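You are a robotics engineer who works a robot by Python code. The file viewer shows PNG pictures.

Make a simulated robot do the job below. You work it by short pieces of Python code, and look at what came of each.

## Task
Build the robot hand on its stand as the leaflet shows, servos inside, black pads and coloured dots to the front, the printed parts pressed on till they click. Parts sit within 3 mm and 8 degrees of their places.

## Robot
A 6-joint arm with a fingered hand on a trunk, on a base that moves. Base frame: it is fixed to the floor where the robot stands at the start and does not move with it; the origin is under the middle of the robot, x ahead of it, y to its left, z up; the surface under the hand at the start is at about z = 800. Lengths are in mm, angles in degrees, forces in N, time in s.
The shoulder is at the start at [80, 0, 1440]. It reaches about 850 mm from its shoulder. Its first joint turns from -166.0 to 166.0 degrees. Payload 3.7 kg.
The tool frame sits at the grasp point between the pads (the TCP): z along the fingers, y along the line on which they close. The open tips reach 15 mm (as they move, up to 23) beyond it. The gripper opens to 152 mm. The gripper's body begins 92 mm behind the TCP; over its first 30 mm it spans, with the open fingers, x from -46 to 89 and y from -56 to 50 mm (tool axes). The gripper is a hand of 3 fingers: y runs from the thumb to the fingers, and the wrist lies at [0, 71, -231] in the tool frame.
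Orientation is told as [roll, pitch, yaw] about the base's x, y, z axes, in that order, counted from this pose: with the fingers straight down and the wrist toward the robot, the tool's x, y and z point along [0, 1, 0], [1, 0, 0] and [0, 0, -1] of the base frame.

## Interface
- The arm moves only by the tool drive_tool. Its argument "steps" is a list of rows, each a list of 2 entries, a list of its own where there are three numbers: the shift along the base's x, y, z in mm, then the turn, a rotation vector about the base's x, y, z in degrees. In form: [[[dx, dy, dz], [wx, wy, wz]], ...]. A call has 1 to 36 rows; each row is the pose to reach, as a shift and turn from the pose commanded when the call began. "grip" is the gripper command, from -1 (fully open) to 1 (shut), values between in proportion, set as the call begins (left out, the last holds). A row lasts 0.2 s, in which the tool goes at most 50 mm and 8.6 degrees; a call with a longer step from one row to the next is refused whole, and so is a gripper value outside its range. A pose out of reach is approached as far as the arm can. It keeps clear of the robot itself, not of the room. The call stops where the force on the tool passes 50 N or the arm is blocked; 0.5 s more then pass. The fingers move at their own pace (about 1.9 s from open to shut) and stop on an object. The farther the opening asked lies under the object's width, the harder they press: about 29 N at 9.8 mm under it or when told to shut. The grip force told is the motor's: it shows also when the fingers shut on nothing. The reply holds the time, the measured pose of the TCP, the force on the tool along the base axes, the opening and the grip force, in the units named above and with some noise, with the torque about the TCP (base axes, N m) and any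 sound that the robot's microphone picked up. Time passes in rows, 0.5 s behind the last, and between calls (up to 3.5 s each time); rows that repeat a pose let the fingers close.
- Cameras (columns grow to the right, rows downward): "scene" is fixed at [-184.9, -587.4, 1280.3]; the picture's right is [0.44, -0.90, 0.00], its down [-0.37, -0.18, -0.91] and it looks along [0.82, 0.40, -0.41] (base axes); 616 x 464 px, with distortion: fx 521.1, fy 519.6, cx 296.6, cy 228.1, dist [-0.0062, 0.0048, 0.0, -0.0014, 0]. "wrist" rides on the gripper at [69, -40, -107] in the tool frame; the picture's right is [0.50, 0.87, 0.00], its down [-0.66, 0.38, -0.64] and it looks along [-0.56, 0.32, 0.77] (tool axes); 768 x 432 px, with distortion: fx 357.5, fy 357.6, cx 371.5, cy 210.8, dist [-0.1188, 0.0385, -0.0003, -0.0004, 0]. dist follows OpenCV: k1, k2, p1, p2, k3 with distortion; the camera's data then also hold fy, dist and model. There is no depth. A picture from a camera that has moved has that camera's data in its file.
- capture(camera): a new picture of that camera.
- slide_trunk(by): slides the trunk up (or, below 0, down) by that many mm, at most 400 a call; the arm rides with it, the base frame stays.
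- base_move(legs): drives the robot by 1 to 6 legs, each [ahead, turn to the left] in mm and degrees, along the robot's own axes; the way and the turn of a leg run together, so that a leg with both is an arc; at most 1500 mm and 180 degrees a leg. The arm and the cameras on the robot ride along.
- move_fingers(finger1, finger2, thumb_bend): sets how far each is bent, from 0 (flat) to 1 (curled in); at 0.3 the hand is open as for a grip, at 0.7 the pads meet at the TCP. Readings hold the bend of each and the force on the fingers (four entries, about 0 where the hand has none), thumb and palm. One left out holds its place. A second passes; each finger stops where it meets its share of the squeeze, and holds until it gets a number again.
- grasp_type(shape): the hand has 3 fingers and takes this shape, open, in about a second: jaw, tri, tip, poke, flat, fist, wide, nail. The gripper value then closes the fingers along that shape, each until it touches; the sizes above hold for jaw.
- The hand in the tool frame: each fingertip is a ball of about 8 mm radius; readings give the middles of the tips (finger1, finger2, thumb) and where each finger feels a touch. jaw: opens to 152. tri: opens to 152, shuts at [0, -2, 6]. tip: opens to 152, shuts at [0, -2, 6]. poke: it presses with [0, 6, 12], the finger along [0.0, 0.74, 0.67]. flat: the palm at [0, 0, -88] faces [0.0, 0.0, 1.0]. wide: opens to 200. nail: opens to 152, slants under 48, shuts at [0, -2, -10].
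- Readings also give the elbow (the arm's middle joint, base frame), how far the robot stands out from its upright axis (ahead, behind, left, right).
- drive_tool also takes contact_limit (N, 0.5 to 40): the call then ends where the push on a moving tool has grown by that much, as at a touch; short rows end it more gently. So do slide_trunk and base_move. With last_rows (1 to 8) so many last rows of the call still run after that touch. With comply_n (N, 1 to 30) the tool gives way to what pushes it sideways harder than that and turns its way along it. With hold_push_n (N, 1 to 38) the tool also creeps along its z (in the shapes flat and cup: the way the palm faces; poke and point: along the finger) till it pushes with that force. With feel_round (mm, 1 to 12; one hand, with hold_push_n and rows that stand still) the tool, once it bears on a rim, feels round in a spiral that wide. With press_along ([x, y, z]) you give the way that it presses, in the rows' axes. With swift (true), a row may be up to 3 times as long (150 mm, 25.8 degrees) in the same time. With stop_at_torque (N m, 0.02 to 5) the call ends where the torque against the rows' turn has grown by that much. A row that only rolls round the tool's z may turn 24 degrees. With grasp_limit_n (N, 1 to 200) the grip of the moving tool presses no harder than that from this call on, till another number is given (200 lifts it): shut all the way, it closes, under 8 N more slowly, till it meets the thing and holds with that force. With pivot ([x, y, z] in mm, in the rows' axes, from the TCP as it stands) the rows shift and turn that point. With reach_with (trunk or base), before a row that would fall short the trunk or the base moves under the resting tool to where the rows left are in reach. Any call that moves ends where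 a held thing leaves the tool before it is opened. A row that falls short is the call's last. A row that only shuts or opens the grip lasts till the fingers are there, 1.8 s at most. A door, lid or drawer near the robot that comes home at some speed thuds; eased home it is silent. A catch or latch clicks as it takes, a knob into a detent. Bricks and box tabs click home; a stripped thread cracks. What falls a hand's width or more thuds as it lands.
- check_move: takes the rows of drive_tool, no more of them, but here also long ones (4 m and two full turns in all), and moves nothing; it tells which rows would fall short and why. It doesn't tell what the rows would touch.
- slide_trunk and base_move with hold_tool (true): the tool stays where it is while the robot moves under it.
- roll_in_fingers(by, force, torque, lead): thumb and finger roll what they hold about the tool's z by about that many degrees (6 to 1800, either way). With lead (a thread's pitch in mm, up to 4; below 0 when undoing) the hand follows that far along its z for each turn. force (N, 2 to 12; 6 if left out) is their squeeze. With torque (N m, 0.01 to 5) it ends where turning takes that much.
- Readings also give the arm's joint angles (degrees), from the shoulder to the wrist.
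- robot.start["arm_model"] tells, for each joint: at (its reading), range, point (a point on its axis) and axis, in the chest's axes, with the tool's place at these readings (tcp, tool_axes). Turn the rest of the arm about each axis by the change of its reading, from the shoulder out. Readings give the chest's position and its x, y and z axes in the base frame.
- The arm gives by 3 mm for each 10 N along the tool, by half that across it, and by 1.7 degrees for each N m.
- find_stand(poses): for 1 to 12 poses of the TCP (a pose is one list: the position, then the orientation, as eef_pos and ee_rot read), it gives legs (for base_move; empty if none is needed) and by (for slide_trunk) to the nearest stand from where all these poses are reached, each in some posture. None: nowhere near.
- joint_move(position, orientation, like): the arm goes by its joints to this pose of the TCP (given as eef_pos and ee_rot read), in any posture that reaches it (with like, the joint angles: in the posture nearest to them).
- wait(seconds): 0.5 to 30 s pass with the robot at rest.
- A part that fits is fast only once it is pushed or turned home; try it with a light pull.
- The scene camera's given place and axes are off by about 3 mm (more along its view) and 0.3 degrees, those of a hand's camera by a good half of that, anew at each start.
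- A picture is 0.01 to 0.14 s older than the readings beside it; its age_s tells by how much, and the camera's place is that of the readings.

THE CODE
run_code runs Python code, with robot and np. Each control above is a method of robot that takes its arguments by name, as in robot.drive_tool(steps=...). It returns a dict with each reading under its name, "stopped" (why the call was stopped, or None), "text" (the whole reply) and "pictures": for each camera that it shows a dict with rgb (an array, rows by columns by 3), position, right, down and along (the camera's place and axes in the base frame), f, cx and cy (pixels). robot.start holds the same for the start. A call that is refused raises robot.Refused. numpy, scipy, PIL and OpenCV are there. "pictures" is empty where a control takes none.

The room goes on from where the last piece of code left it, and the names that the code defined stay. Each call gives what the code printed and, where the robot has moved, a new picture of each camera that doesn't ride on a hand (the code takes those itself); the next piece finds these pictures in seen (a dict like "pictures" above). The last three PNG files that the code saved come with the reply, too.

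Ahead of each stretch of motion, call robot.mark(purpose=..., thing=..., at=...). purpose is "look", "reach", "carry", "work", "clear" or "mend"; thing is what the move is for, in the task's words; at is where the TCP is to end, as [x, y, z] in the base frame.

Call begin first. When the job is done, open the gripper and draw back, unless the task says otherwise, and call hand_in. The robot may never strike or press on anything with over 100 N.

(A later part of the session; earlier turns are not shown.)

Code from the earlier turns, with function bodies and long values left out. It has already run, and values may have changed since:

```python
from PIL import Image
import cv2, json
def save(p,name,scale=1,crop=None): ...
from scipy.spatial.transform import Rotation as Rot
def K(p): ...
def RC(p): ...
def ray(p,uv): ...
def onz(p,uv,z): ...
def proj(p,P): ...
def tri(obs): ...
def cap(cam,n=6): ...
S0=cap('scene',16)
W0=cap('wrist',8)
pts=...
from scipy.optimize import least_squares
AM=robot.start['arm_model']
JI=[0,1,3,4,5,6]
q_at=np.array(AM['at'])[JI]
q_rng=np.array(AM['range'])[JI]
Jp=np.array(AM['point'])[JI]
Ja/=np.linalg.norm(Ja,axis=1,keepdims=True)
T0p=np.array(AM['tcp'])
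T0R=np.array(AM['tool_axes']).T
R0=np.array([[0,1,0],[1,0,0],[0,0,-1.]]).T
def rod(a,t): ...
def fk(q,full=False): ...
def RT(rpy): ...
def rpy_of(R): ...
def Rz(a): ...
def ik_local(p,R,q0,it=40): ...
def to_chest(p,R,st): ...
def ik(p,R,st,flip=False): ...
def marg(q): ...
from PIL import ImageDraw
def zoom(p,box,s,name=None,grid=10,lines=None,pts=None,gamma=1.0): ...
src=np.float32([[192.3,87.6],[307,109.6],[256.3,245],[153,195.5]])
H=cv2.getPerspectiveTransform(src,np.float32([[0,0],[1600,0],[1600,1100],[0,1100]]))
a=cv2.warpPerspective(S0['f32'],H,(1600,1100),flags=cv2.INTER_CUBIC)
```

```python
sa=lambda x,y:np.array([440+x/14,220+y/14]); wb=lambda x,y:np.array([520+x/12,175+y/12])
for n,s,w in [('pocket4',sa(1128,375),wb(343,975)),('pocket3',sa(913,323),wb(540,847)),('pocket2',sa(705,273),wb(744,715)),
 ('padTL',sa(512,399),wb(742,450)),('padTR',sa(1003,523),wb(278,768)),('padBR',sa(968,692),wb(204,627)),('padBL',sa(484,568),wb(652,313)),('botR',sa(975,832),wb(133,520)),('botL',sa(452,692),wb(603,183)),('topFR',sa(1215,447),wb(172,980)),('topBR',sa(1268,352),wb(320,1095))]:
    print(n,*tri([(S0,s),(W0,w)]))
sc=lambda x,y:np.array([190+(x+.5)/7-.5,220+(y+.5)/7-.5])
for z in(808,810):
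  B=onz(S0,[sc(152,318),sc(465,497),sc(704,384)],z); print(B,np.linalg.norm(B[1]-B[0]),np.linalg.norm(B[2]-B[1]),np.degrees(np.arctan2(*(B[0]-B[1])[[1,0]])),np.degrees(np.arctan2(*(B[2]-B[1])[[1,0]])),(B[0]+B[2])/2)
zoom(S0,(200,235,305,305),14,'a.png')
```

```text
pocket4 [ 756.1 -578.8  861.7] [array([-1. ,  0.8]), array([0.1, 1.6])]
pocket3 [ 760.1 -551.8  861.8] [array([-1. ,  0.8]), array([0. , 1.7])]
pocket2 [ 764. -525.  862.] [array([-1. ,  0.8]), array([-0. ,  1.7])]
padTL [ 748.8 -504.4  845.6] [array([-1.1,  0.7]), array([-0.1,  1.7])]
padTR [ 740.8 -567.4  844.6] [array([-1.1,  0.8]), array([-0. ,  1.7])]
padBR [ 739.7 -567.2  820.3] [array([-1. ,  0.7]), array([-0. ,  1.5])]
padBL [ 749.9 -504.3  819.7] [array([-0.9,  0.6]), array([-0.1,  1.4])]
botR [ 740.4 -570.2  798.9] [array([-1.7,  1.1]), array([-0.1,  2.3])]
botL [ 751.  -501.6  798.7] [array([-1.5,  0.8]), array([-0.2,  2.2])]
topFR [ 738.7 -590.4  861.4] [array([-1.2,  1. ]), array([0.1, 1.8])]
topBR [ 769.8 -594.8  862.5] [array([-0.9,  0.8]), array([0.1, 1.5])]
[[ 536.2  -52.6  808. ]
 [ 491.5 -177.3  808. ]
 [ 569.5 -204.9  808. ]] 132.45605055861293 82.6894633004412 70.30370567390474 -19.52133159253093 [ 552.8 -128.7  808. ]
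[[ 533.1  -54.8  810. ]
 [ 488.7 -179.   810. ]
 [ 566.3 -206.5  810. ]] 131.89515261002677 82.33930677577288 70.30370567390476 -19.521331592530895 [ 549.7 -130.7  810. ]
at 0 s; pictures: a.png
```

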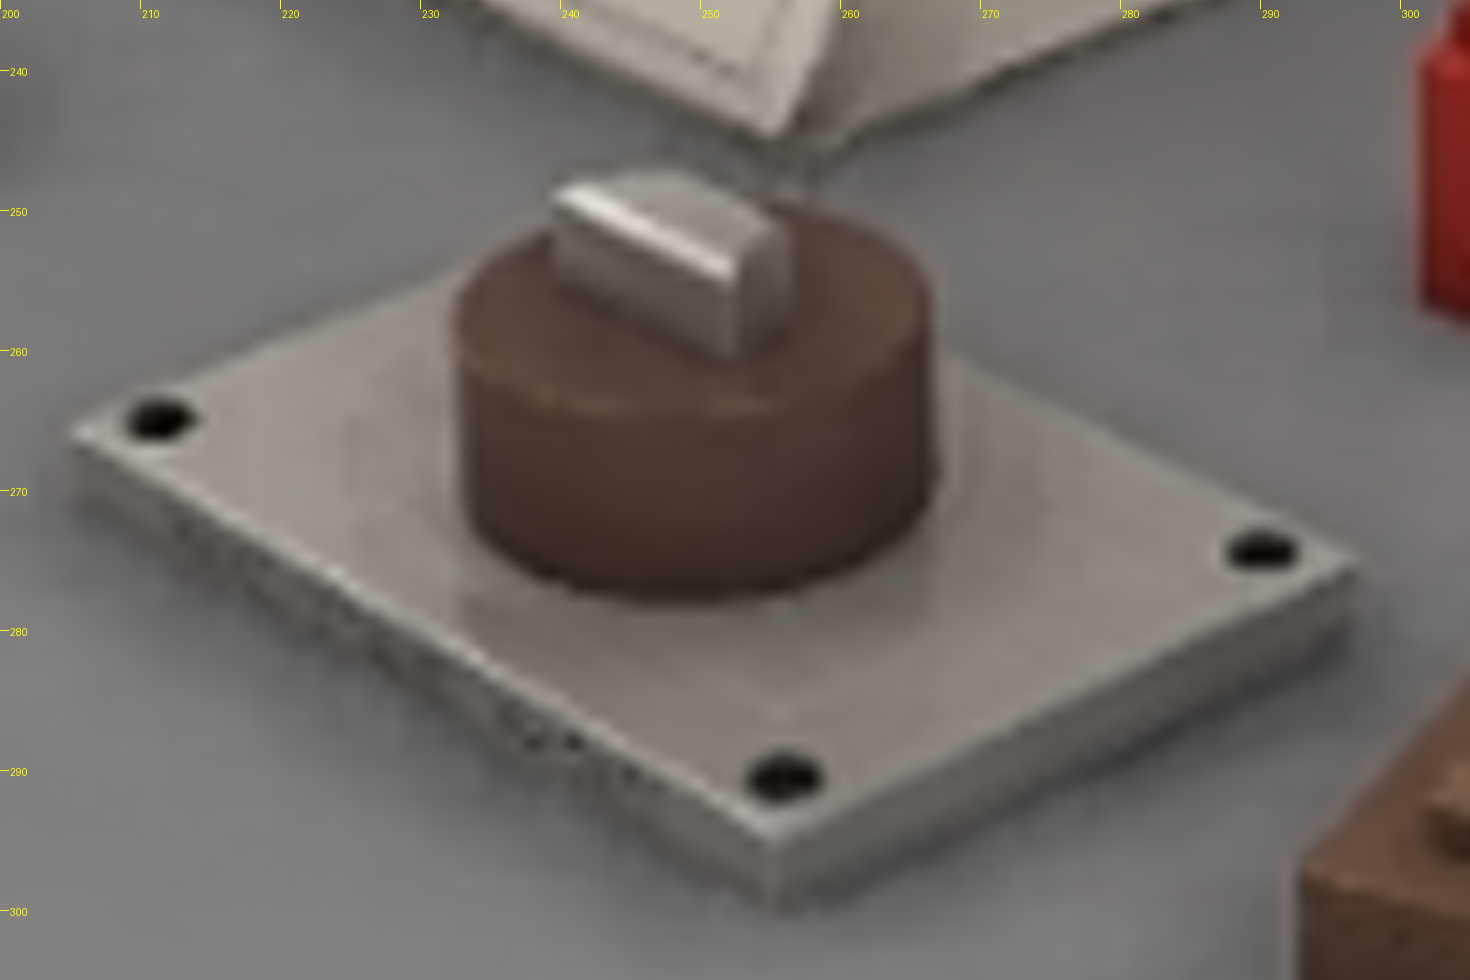

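```python
cur=robot.start
def rv(Ra,Rb): return np.degrees(Rot.from_matrix(Rb@Ra.T).as_rotvec())
p0=np.array(cur['eef_pos']);Rc=RT(cur['ee_rot'])
r=robot.find_stand(poses=[[762,-538,852,0,0,111.7]]); print(r['text'])
r=robot.find_stand(poses=[[872,-442,820,0,0,130]]); print(r['text'])
for x in (300,250,200,150,100,50):
    rows=[[list(np.array([400,-200,1000])-p0),[0,0,60]],[list(np.array([350,0,830])-p0),[0,0,90]],[list(np.array([x,0,830])-p0),[0,0,90]]]
    r=robot.check_move(steps=rows); print(x,r['text'])
print(r.keys())
```

```text
legs: [[0.0, -26.6], [335.4, 0.0], [0.0, 26.6]]
by: -300.0
legs: [[0.0, -11.3], [382.4, 0.0], [0.0, -3.7]]
by: -300.0
300 would fall short: row 1, 2, 3 (row 1: joint 5 at its end (1 is at the shoulder); short by 268.0 mm and 59.0 degrees; another posture of the arm reaches the last pose; with reach_with the robot looks for a place from which the rows are in reach)
fingertips at the last pose, as now bent (base frame): [[228.0, 42.0, 823.0], [374.0, 42.0, 823.0], [301.0, -84.0, 823.0]]
250 would fall short: row 1, 2, 3 (row 1: joint 5 at its end (1 is at the shoulder); short by 268.0 mm and 59.0 degrees; another posture of the arm reaches the last pose; with reach_with the robot looks for a place from which the rows are in reach)
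fingertips at the last pose, as now bent (base frame): [[178.0, 42.0, 823.0], [324.0, 42.0, 823.0], [251.0, -84.0, 823.0]]
200 would fall short: row 1, 2, 3 (row 1: joint 5 at its end (1 is at the shoulder); short by 268.0 mm and 59.0 degrees; another posture of the arm reaches the last pose; with reach_with the robot looks for a place from which the rows are in reach)
fingertips at the last pose, as now bent (base frame): [[128.0, 42.0, 823.0], [274.0, 42.0, 823.0], [201.0, -84.0, 823.0]]
150 would fall short: row 1, 2, 3 (row 1: joint 5 at its end (1 is at the shoulder); short by 268.0 mm and 59.0 degrees; another posture of the arm reaches the last pose; with reach_with the robot looks for a place from which the rows are in reach)
fingertips at the last pose, as now bent (base frame): [[78.0, 42.0, 823.0], [224.0, 42.0, 823.0], [151.0, -84.0, 823.0]]
100 would fall short: row 1, 2, 3 (row 1: joint 5 at its end (1 is at the shoulder); short by 268.0 mm and 59.0 degrees; another posture of the arm reaches the last pose; with reach_with the robot looks for a place from which the rows are in reach)
fingertips at the last pose, as now bent (base frame): [[28.0, 42.0, 823.0], [174.0, 42.0, 823.0], [101.0, -84.0, 823.0]]
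50 would fall short: row 1, 2, 3 (row 1: joint 5 at its end (1 is at the shoulder); short by 268.0 mm and 59.0 degrees; another posture of the arm reaches the last pose; with reach_with the robot looks for a place from which the rows are in reach)
fingertips at the last pose, as now bent (base frame): [[-22.0, 42.0, 823.0], [124.0, 42.0, 823.0], [51.0, -84.0, 823.0]]
dict_keys(['stopped', 'text', 'would fall short', 'fingertips at the last pose, as now bent (base frame)', 'pictures'])
at 0 s; pictures: scene
```

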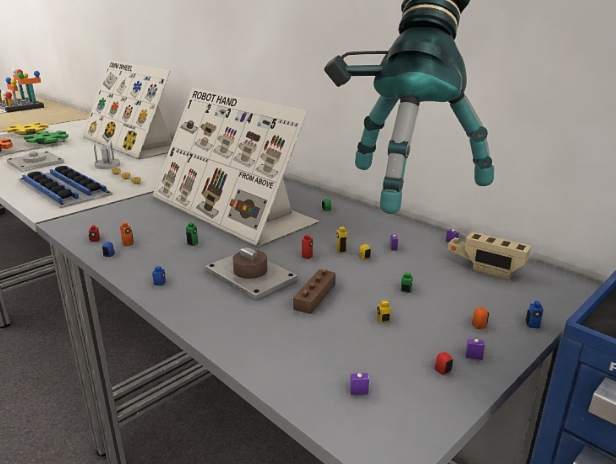

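```python
ST={'last':robot.start,'cmdp':np.array(robot.start['eef_pos']),'cmdR':RT(robot.start['ee_rot'])}
def stand(r=None):
    r=r or ST['last']; c=r['chest position']; ax=r['chest axes'][0]
    return (c[0],c[1],np.degrees(np.arctan2(ax[1],ax[0])),c[2])
def qnow(): return np.array(ST['last']['joint angles'])[JI]
def fkw(q,st):
    p,R=fk(q); Rh=Rz(st[2]); return Rh@p+[st[0],st[1],st[3]],Rh@R
def RY(th): return RT([0,0,th+180])   # vertical tool, thumb toward azimuth th
def rows_of(poses):
    return [[[float(v) for v in p-ST['cmdp']],[float(v) for v in rv(ST['cmdR'],R)]] for p,R in poses]
st=stand()
def jpath(q0,q1,st,n): return [fkw(q0+(q1-q0)*t,st) for t in np.linspace(0,1,n+1)[1:]]
q1=ik([380,0,830],RY(-30),st);print(q1)
base=jpath(qnow()+[0,0,0,0,.5,0],q1,st,6)
for th in(-30,-90):
 for x in (300,200,150,100,50):
    r=robot.check_move(steps=rows_of(base+[(np.array([x,0,830]),RY(th))])); print(th,x,r['text'].split('\n')[0], ik([x,0,830],RY(th),st))
```

```text
[  -8.3   -9.1   98.7  -27.6  -59.3 -133.9]
-30 300 every row is in reach [ -12.3  -22.1  108.8  -30.4  -58.8 -128.1]
-30 200 would fall short: row 7 (row 7: the arm would meet the robot's body; short by 103.0 mm and 0.0 degrees; another posture of the arm reaches the last pose; with reach_with the robot looks for a place from which the rows are in reach) [ -30.5  -37.6  115.8  -39.2  -62.2 -105.7]
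-30 150 would fall short: row 7 (row 7: the arm would meet the robot's body; short by 152.0 mm and 0.0 degrees; another posture of the arm reaches the last pose; with reach_with the robot looks for a place from which the rows are in reach) [-75.  -42.8 116.9 -38.4 -87.2 -68.4]
-30 100 would fall short: row 7 (row 7: the arm would meet the robot's body; short by 203.0 mm and 0.0 degrees; another posture of the arm reaches the last pose; with reach_with the robot looks for a place from which the rows are in reach) [-139.3  -40.   116.4   -7.6 -115.7  -11.5]
-30 50 would fall short: row 7 (row 7: the arm would meet the robot's body; short by 253.0 mm and 0.0 degrees; no clear posture reaches the last pose from here; it does with the base -100.0 mm ahead and 0.0 to the left; it does with the tool turned by [-13.0, 8.0, 0.0] degrees about the base axes; with reach_with the robot looks for a place from which the rows are in reach) [-158.9  -33.   114.3    6.7 -120.8   10.3]
-90 300 every row is in reach [ -17.7  -10.8  100.3  -38.6 -100.8  -75.9]
-90 200 would fall short: row 7 (row 7: the arm would meet the robot's body; short by 49.0 mm and 17.0 degrees; another posture of the arm reaches the last pose; with reach_with the robot looks for a place from which the rows are in reach) [ -30.3  -26.   111.1  -35.1 -104.9  -62.9]
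-90 150 would fall short: row 7 (row 7: the arm would meet the robot's body; short by 122.0 mm and 32.0 degrees; another posture of the arm reaches the last pose; with reach_with the robot looks for a place from which the rows are in reach) [ -44.9  -32.5  114.1  -28.9 -109.7  -48.1]
-90 100 would fall short: row 7 (row 7: the arm would meet the robot's body; short by 182.0 mm and 39.0 degrees; another posture of the arm reaches the last pose; with reach_with the robot looks for a place from which the rows are in reach) [ -73.7  -36.8  115.6  -11.7 -117.1  -18.1]
-90 50 would fall short: row 7 (row 7: the arm would meet the robot's body; short by 236.0 mm and 43.0 degrees; another posture of the arm reaches the last pose; with reach_with the robot looks for a place from which the rows are in reach) [-112.7  -36.4  115.5   16.  -116.    24.9]
at 0 s; pictures: scene
```

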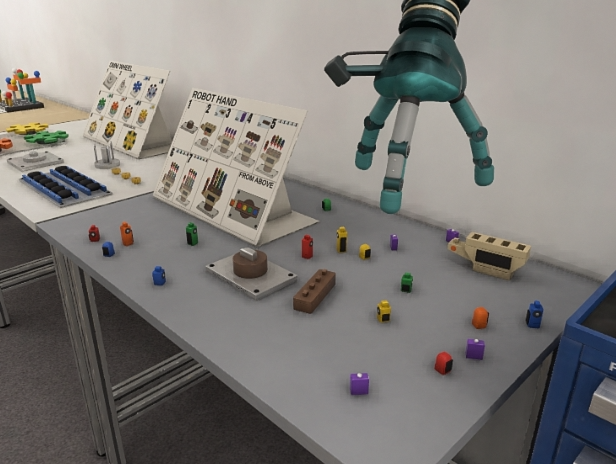

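```python
print('cab corner',tri([(S0,np.array((1420,808))/2.5-.3),(W0,np.array((455,468))/2-.25)]))
HD=-19.6; Aa=np.array([np.cos(np.radians(HD)),np.sin(np.radians(HD)),0]); Ll=np.array([-Aa[1],Aa[0],0]); Zz=np.array([0,0,1.])
def al(P): P=np.array(P); return np.stack([P@Aa,P@Ll,P[...,2]],-1)
print('table BR',al(onz(W0,(492,286),800)),'edge',al(onz(W0,(290,92),800)),al(onz(W0,(220,24),800)),al(onz(S0,(36.8,224),800)),al(onz(S0,(340,460),800)))
# leaflet plane
from scipy.optimize import brentq
for uv,l in (((307,109.6),None),((192.3,87.6),None)):
    for z in (1000,1040,1080): print(uv,al(onz(S0,uv,z)))
print(al(onz(S0,[(256.3,245),(153,195.5),(319,221)],800)))
def stl(s,z,h=-22): return (s*np.cos(np.radians(h)),s*np.sin(np.radians(h)),h,z)
for s in(240,270,300):
  for z in(1250,1300,1350):
    print(s,z,[ (q,round(marg(q))) for q in (ik([762,-538,852],RY(-68.3),stl(s,z)),ik([762,-538,930],RY(-68.3),stl(s,z)),ik([551,-130,890],RY(-79.6),stl(s,z)),ik([551,-130,930],RY(-79.6),stl(s,z)))])
```

```text
cab corner (array([ 349.1, -641.9,  967.4]), [array([-0.2,  0.2]), array([-0. ,  0.3])])
table BR [ 991.2 -410.2  800. ] edge [ 518.3 -416.9  800. ] [ 418.6 -416.7  800. ] [362.8 586.8 800. ] [ 358.5 -342.2  800. ]
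(307, 109.6) [1028.9  374.5 1000. ]
(307, 109.6) [ 885.3  233.2 1040. ]
(307, 109.6) [ 741.7   91.9 1080. ]
(192.3, 87.6) [1017.   900.1 1000. ]
(192.3, 87.6) [ 875.1  683.8 1040. ]
(192.3, 87.6) [ 733.2  467.6 1080. ]
[[651.8 150.  800. ]
 [650.8 567.1 800. ]
 [839.3 145.8 800. ]]
240 1250 [(array([  16.8,   54.8,   43. ,  -20.8,  -63.2, -146.8]), 25), (array([  16.8,   57.6,   54.1,  -19. ,  -76.3, -151.9]), 20), (array([ -35.8,    7.8,  140.5,  -59.9, -132.2, -134.8]), -17), (array([ -35.8,   14.9,  144. ,  -69.4, -136.7, -148.3]), -22)]
240 1300 [(array([  16.8,   68.5,    1. ,  -31.3,  -37.6, -130.8]), -1), (array([  16.8,   55.2,   48.1,  -19.9,  -68.5, -149. ]), 23), (array([ -35.8,    0.8,  134.6,  -51.4, -124.8, -121.2]), -10), (array([ -35.8,    6.2,  139.4,  -58. , -130.8, -131.8]), -16)]
240 1350 [(None, -99), (array([  16.8,   55.1,   37.6,  -21.8,  -58.5, -144.7]), 27), (array([ -35.8,   -4.2,  127.3,  -45.9, -116.8, -110.5]), -2), (array([ -35.8,   -0.4,  133.2,  -50.1, -123.3, -118.8]), -8)]
270 1250 [(array([  17.7,   47. ,   59.4,  -19. ,  -71. , -150.9]), 21), (array([  17.7,   51.4,   67.6,  -18.1,  -83. , -155. ]), 17), (array([ -40.3,    4.6,  145. ,  -63.9, -134.9, -135. ]), -20), (array([ -40.3,   12.4,  148.8,  -75.6, -138.9, -150.9]), -24)]
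270 1300 [(array([  17.7,   46.2,   50.1,  -20.5,  -61.5, -147.2]), 25), (array([  17.7,   48.2,   63. ,  -18.5,  -75.6, -152.5]), 19), (array([ -40.3,   -3. ,  138.8,  -53.5, -127.6, -119.3]), -13), (array([ -40.3,    2.9,  143.9,  -61.4, -133.5, -131.5]), -19)]
270 1350 [(array([  17.7,   48.6,   34. ,  -24.1,  -48.9, -140.9]), 31), (array([  17.7,   46.3,   55.8,  -19.5,  -67. , -149.4]), 23), (array([ -40.3,   -8.1,  131.2,  -47. , -119.5, -107.5]), -4), (array([ -40.3,   -4.2,  137.4,  -51.9, -126. , -116.7]), -11)]
300 1250 [(array([  18.7,   41. ,   71.3,  -17.8,  -76.4, -153.8]), 18), (array([  18.7,   46.3,   78.5,  -17.3,  -88.3, -157.7]), 14), (array([ -45.7,    1.5,  149.1,  -68.5, -137.8, -134.7]), -23), (array([ -45.7,   10. ,  153.2,  -82.8, -140.9, -153.6]), -26)]
300 1300 [(array([  18.7,   39.2,   63.8,  -18.8,  -67.5, -150.8]), 21), (array([  18.7,   42.6,   74.5,  -17.5,  -80.9, -155.3]), 17), (array([ -45.7,   -6.6,  142.5,  -55.7, -130.8, -116.6]), -16), (array([ -45.7,   -0.4,  147.9,  -65.4, -136.6, -130.6]), -22)]
300 1350 [(array([  18.7,   39.2,   52.9,  -20.7,  -57.2, -146.6]), 25), (array([  18.7,   40.1,   68.3,  -18.2,  -72.6, -152.6]), 19), (array([ -45.7,  -11.9,  134.6,  -47.9, -122.6, -103.6]), -8), (array([ -45.7,   -7.9,  141. ,  -53.8, -129.2, -113.6]), -14)]
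at 0 s; pictures: none, as the robot has not moved
```

```python
from scipy.spatial.transform import Slerp
LOG=[]
def upd(r,show=True):
    ST['last']={**ST['last'],**{k:v for k,v in r.items() if k!='pictures'}}; LOG.append(r['text'])
    ST['cmdp']=np.array(ST['last']['eef_pos'],float); ST['cmdR']=RT(ST['last']['ee_rot'])
    if show:
        L=ST['last']; print('t',L['time'],'pos',L['eef_pos'],'rot',L['ee_rot'],'F',L['force'],'T',L['ft_torque'],'w',L['gripper_width'],'gf',L['gripper_force'],'ff',L['finger forces'],'stop',r['stopped'])
        known=('time','eef_pos','ee_rot','force:','ft_torque','gripper_','shape','bend','finger forces','fingertips','joint angles','elbow','trunk travel','robot x','stands out','chest')
        ex=[l for l in r['text'].split('\n') if not l.startswith(known)]
        if ex: print('   >>',ex)
    return r
def pose(): return ST['cmdp'].copy(),ST['cmdR'].copy()
def lin(a,b,n=20):
    w=Rot.from_matrix(b[1]@a[1].T).as_rotvec()
    return [(a[0]+(np.array(b[0])-a[0])*t,Rot.from_rotvec(w*t).as_matrix()@a[1]) for t in np.linspace(0,1,n+1)[1:]]
def timed(path,v=42,w=7.5,ramp=3):
    path=[pose()]+list(path)
    P=np.array([p for p,_ in path]); Rs=Rot.from_matrix(np.array([R for _,R in path]))
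    d=np.maximum(np.linalg.norm(np.diff(P,axis=0),axis=1)/v,np.degrees((Rs[1:]*Rs[:-1].inv()).magnitude())/w)+1e-6
    s=np.r_[0,np.cumsum(d)]; n=1
    while True:
        k=np.arange(n); sp=np.minimum(1,np.minimum((k+1)/(ramp+.5),(n-k)/(ramp+.5)))
        if sp.sum()>=s[-1]: break
        n+=1
    u=np.minimum(np.cumsum(sp)/sp.sum()*s[-1],s[-1]); sl=Slerp(s,Rs)
    return [(np.array([np.interp(x,s,P[:,i]) for i in range(3)]),sl(x).as_matrix()) for x in u]
def gv(op): return float(np.clip(1-op/76,-1,1))
def run(poses,op=None,check=True,show=True,**kw):
    if op is not None: kw['grip']=gv(op)
    poses=list(poses)
    if check:
        c=robot.check_move(steps=rows_of(poses if len(poses)<=36 else [poses[int(i)] for i in np.linspace(0,len(poses)-1,36)]))
        if 'every row is in reach' not in c['text']: raise RuntimeError(c['text'])
    while poses:
        r=upd(robot.drive_tool(steps=rows_of(poses[:36]),**kw),show); poses=poses[36:]
        if r['stopped']: break
    return r
def base(legs,**kw):
    r=upd(robot.base_move(legs=[[float(a),float(b)] for a,b in legs],**kw)); print('stand',np.array(stand()),ST['last']['robot x, y, heading'],ST['last']['stands out']); return r
def trunk(z,**kw):
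    r=upd(robot.slide_trunk(by=float(z-stand()[3]),**kw)); print('stand',np.array(stand())); return r
def mark(p,t,at): robot.mark(purpose=p,thing=t,at=[float(v) for v in at])
stp=(254,-102,-24,1310)
qh=ik([762,-538,945],RY(-68.3),stp); print(qh)
st=stand(); path=jpath(qnow()+[0,0,0,0,.5,0],qh,st,40)
print(np.array([p for p,_ in path[::5]]),np.array([rpy_of(R) for _,R in path[::5]]))
mark('reach','palm',[762,-538,945])
run(timed(path),op=100)
W1=cap('wrist'); save(W1,'w.png',2); print(ST['last']['stands out'],ST['last']['fingertips'])
```

```text
[  15.6   47.6   65.4  -18.5  -77.3 -153. ]
[[ 402.  -450.8 1088. ]
 [ 452.4 -420.8 1080.4]
 [ 495.4 -386.7 1075.4]
 [ 531.  -350.6 1072. ]
 [ 560.3 -314.5 1069.7]
 [ 584.6 -279.6 1068.5]
 [ 605.8 -246.7 1068.8]
 [ 625.4 -215.6 1071.1]] [[  0.3  -1.3   3.5]
 [  2.5  -6.5  19.8]
 [  2.8 -10.7  36.7]
 [  1.6 -13.3  54.2]
 [ -0.2 -13.9  72. ]
 [ -1.9 -12.4  89.7]
 [ -2.7  -9.2 106.8]
 [ -1.9  -4.4 123.1]]
t 4.8 pos [641.2, -191.6, 1074.0] rot [0.0, -0.1, 135.9] F [-0.1, -0.2, -0.4] T [0.02, -0.02, 0.01] w 98.6 gf 0.0 ff [0.0, 0.0, 0.1, 0.0, 0.0, 0.0] stop None
   >> ["joints allow a turn about the tool's z of: [60.0, -10.0]"]
[710.0, 268.0, 304.0, 304.0] [[51.0, 29.8, 6.0], [-51.2, 29.3, 6.5], [-1.3, -57.9, 6.0]]
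at 5 s; pictures: scene, w.png
```

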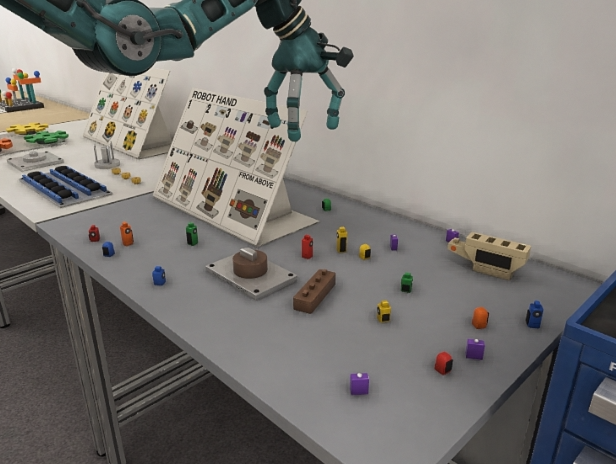

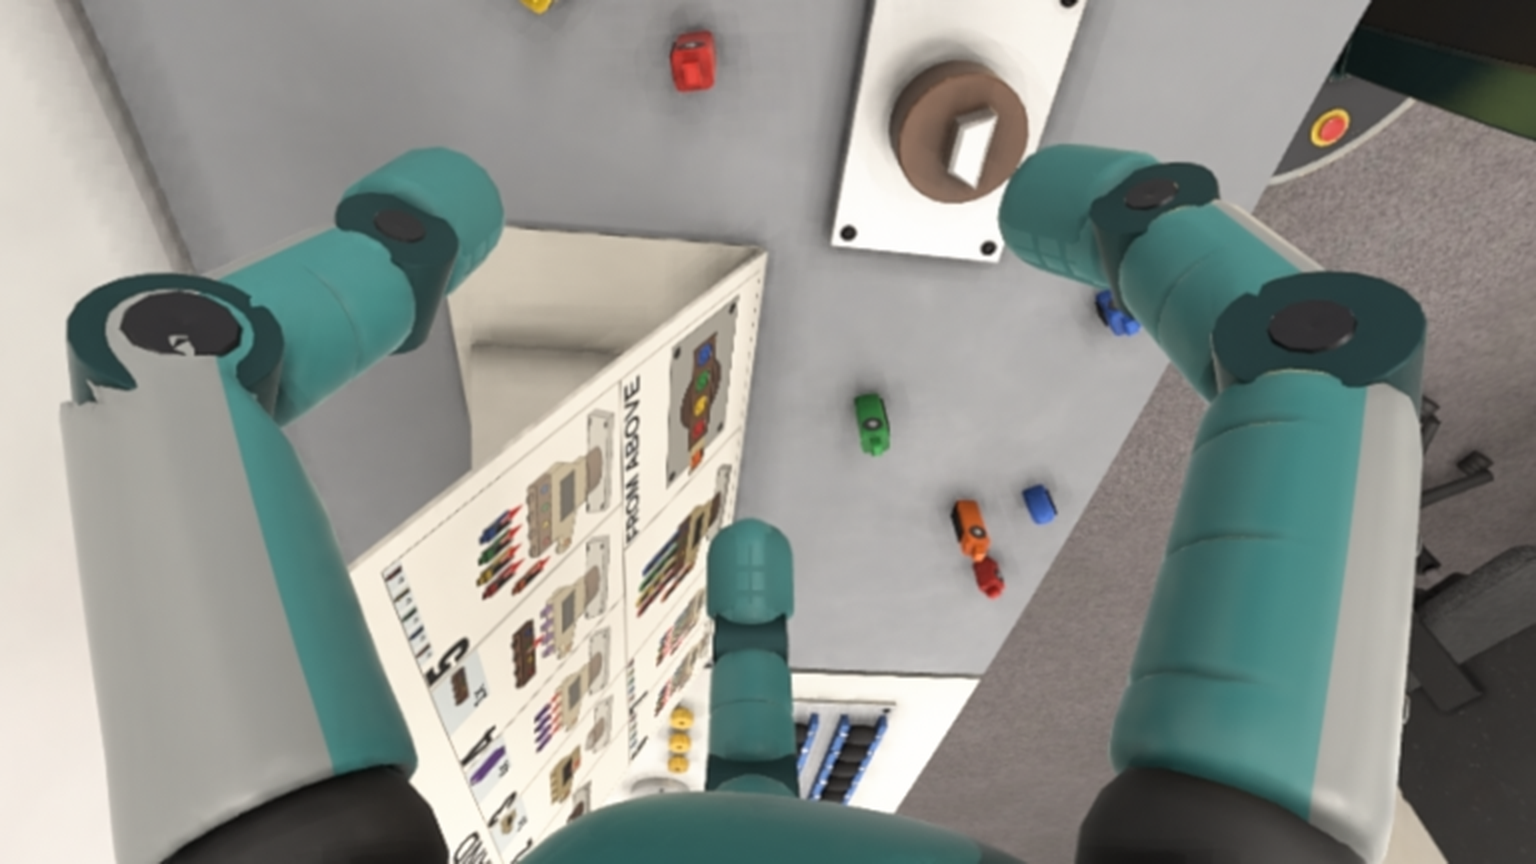

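```python
def T2B(a,l,z): return a*Aa+l*Ll+z*Zz
def rectify(p,o,ex,ey,w,h,s):
    xs,ys=np.meshgrid(np.arange(int(w*s))/s,np.arange(int(h*s))/s)
    P=o+xs[...,None]*ex+ys[...,None]*ey
    uv=proj(p,P.reshape(-1,3)).reshape(xs.shape+(2,)).astype(np.float32)
    c=((P-p['position'])@RC(p).T); bad=(c[...,2]<5)|(np.hypot(c[...,0],c[...,1])/np.maximum(c[...,2],1e-3)>1.6); uv[bad]=-10
    return np.clip(cv2.remap(p['f32'],uv[...,0],uv[...,1],cv2.INTER_CUBIC),0,255).astype(np.uint8)
LT=T2B(800,567,1064); LB=T2B(651,567,800); ey=(LB-LT)/np.linalg.norm(LB-LT)
Image.fromarray(rectify(W1,LT,-Ll,ey,430,310,3.5)).save('a.png')
zoom(W1,(410,0,550,140),8,'b.png')
base([[50,-24],[225,0]])
trunk(1310)
W2=cap('wrist'); save(W2,'w.png',2); print(qnow())
```

```text
t 8.2 pos [770.5, -533.1, 1072.1] rot [0.4, 0.0, 112.3] F [0.6, 0.0, -0.7] T [0.02, 0.04, -0.01] w 98.6 gf 0.1 ff [0.0, 0.0, 0.0, 0.0, 0.0, 0.0] stop None
stand [ 258.3 -101.2  -23.5 1440.2] [252.8, -99.9, -23.5] [712.0, 268.0, 304.0, 304.0]
t 10.3 pos [767.6, -532.2, 944.6] rot [0.1, 0.0, 112.4] F [-0.7, -0.4, -0.5] T [0.01, 0.01, 0.0] w 98.6 gf 0.0 ff [0.0, 0.0, 0.0, 0.0, 0.0, 0.1] stop None
stand [ 255.7 -100.6  -23.5 1309.4]
[  15.5   47.7   65.1  -18.6  -77.1 -153.1]
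at 10 s; pictures: scene, a.png, b.png, w.png
```

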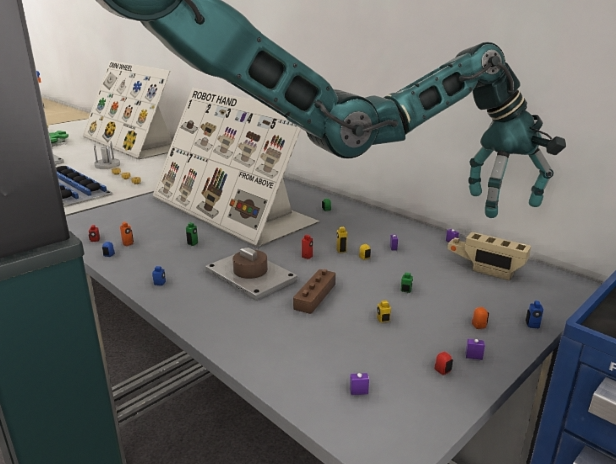

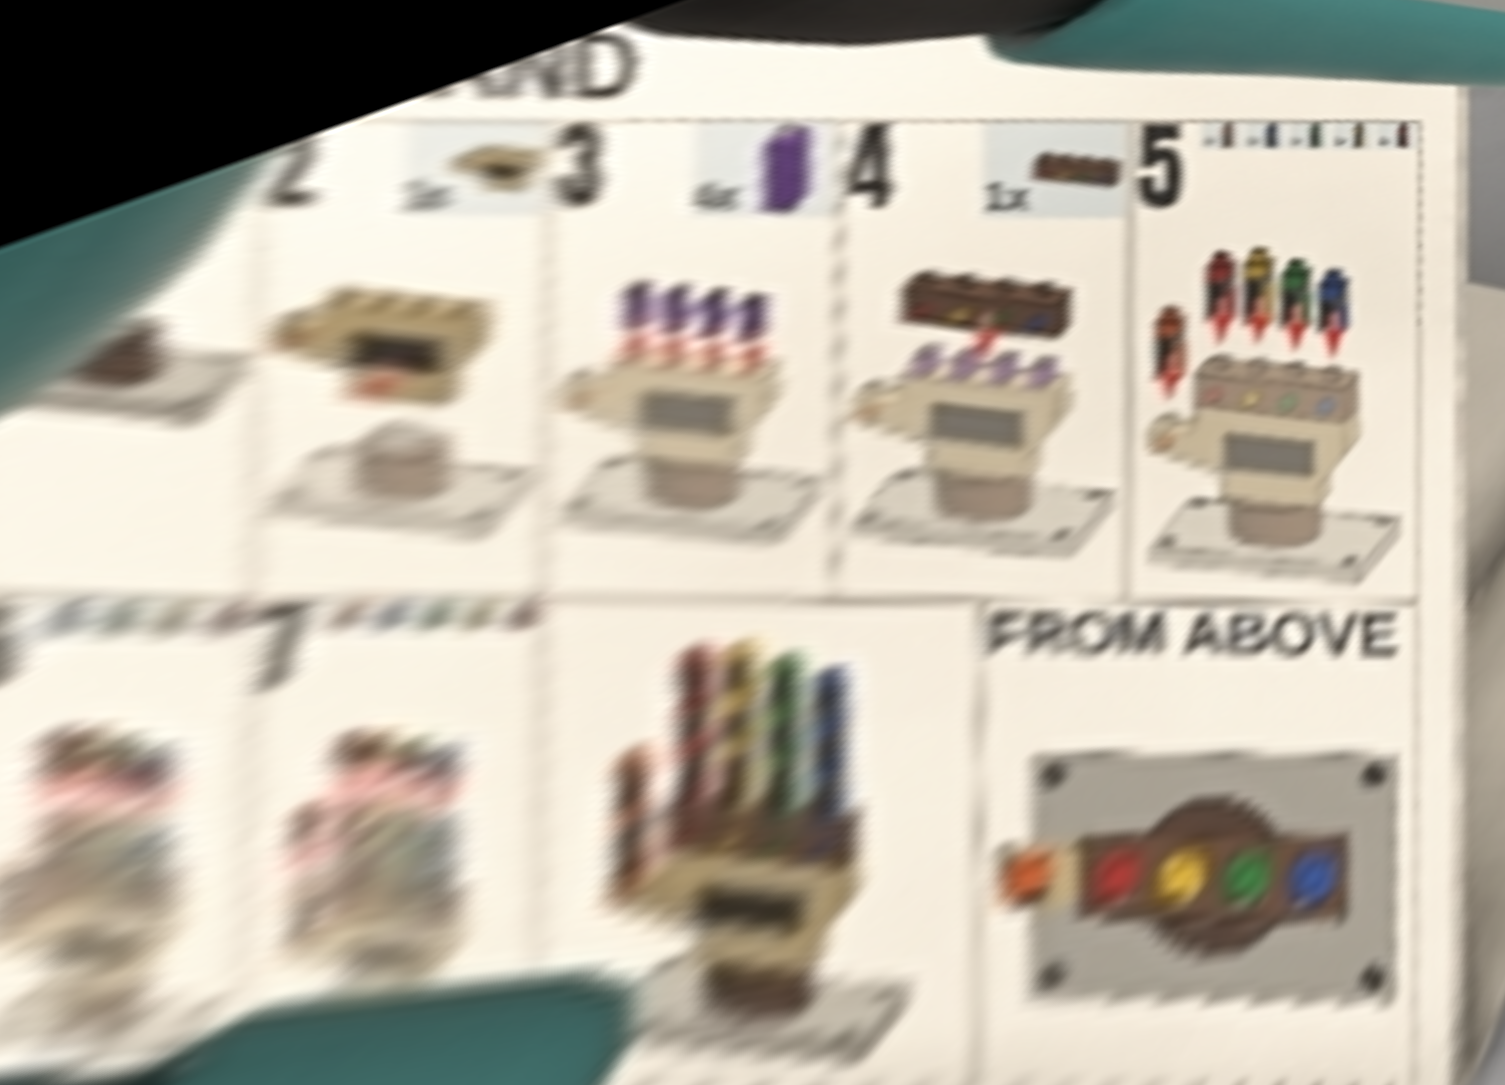

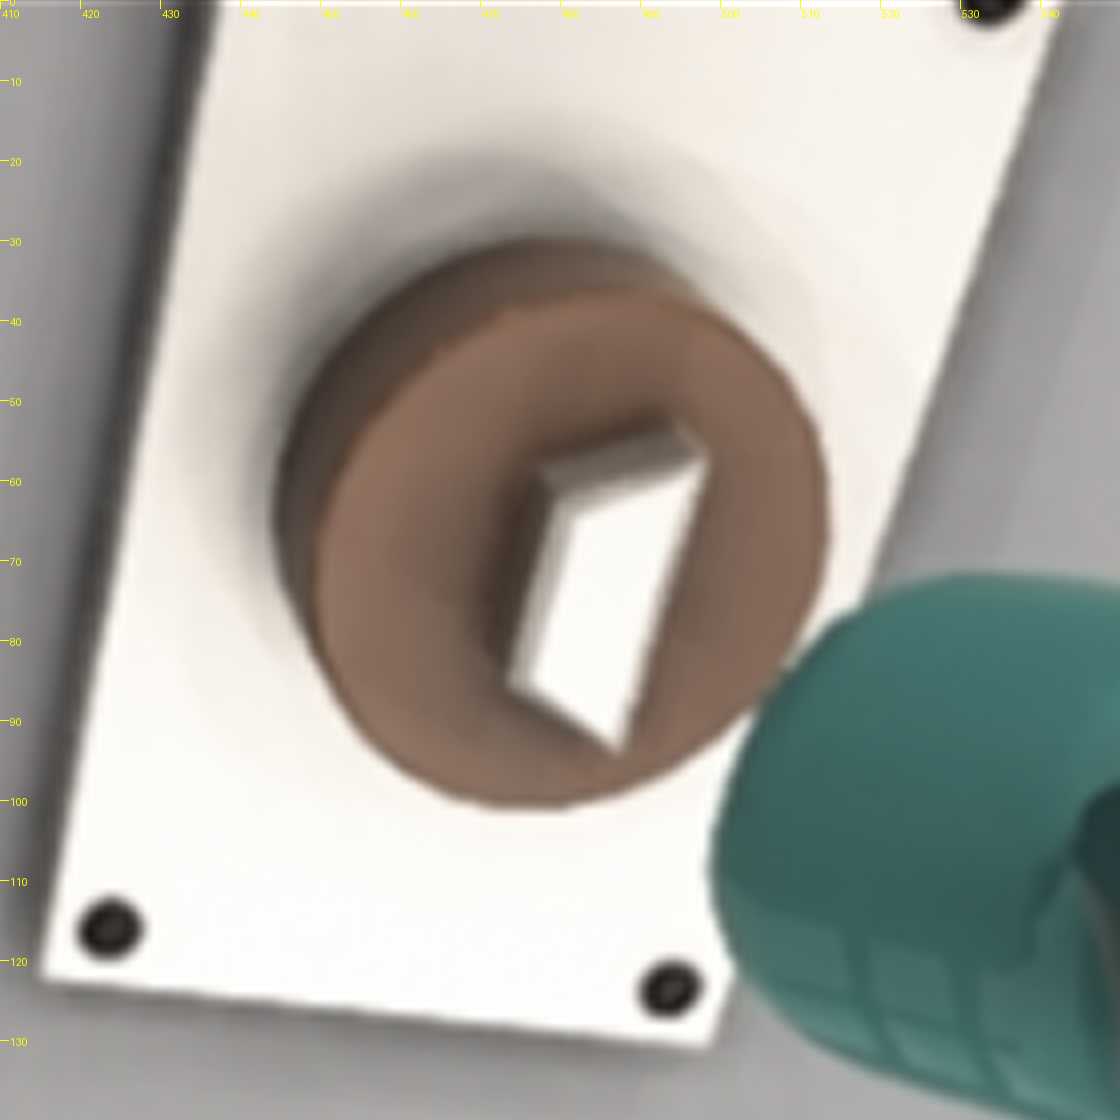

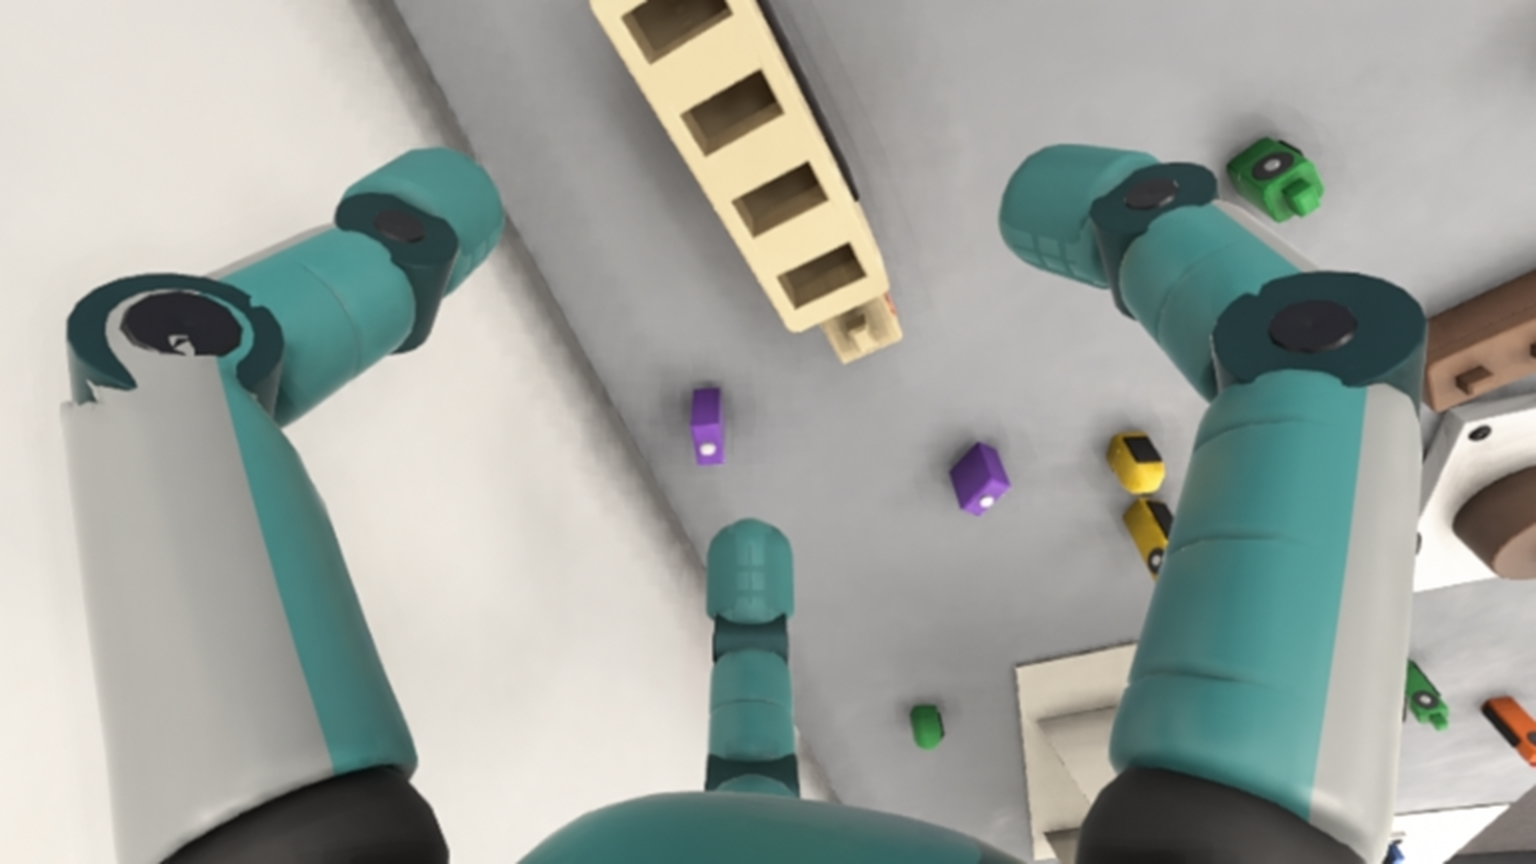

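```python
S1=cap('scene')
zoom(W2,(290,0,470,190),6,'a.png'); zoom(W2,(330,180,600,280),6,'b.png')
st=stand()
for uv in((84,256),(120,460),(68,235),(22,0)):
    d=ray(S1,uv)[0]; o,_=to_chest(S1['position'],np.eye(3),st); dd=Rz(st[2]).T@d
    print(uv,[o+dd*(y-o[1])/dd[1]+[0,0,st[3]] for y in(-80,-120,-160)])
```

```text
(84, 256) [array([ -56.2,  -80. , 1017.4]), array([ -67.5, -120. , 1036.8]), array([ -78.9, -160. , 1056.2])]
(120, 460) [array([-59. , -80. , 710.3]), array([ -70.2, -120. ,  752.3]), array([ -81.3, -160. ,  794.4])]
(68, 235) [array([ -68.3,  -80. , 1046.7]), array([ -78.8, -120. , 1063.9]), array([ -89.2, -160. , 1081.1])]
(22, 0) [array([ -67.9,  -80. , 1277. ]), array([ -78.4, -120. , 1277.2]), array([ -88.9, -160. , 1277.5])]
at 10 s; pictures: a.png, b.png
```

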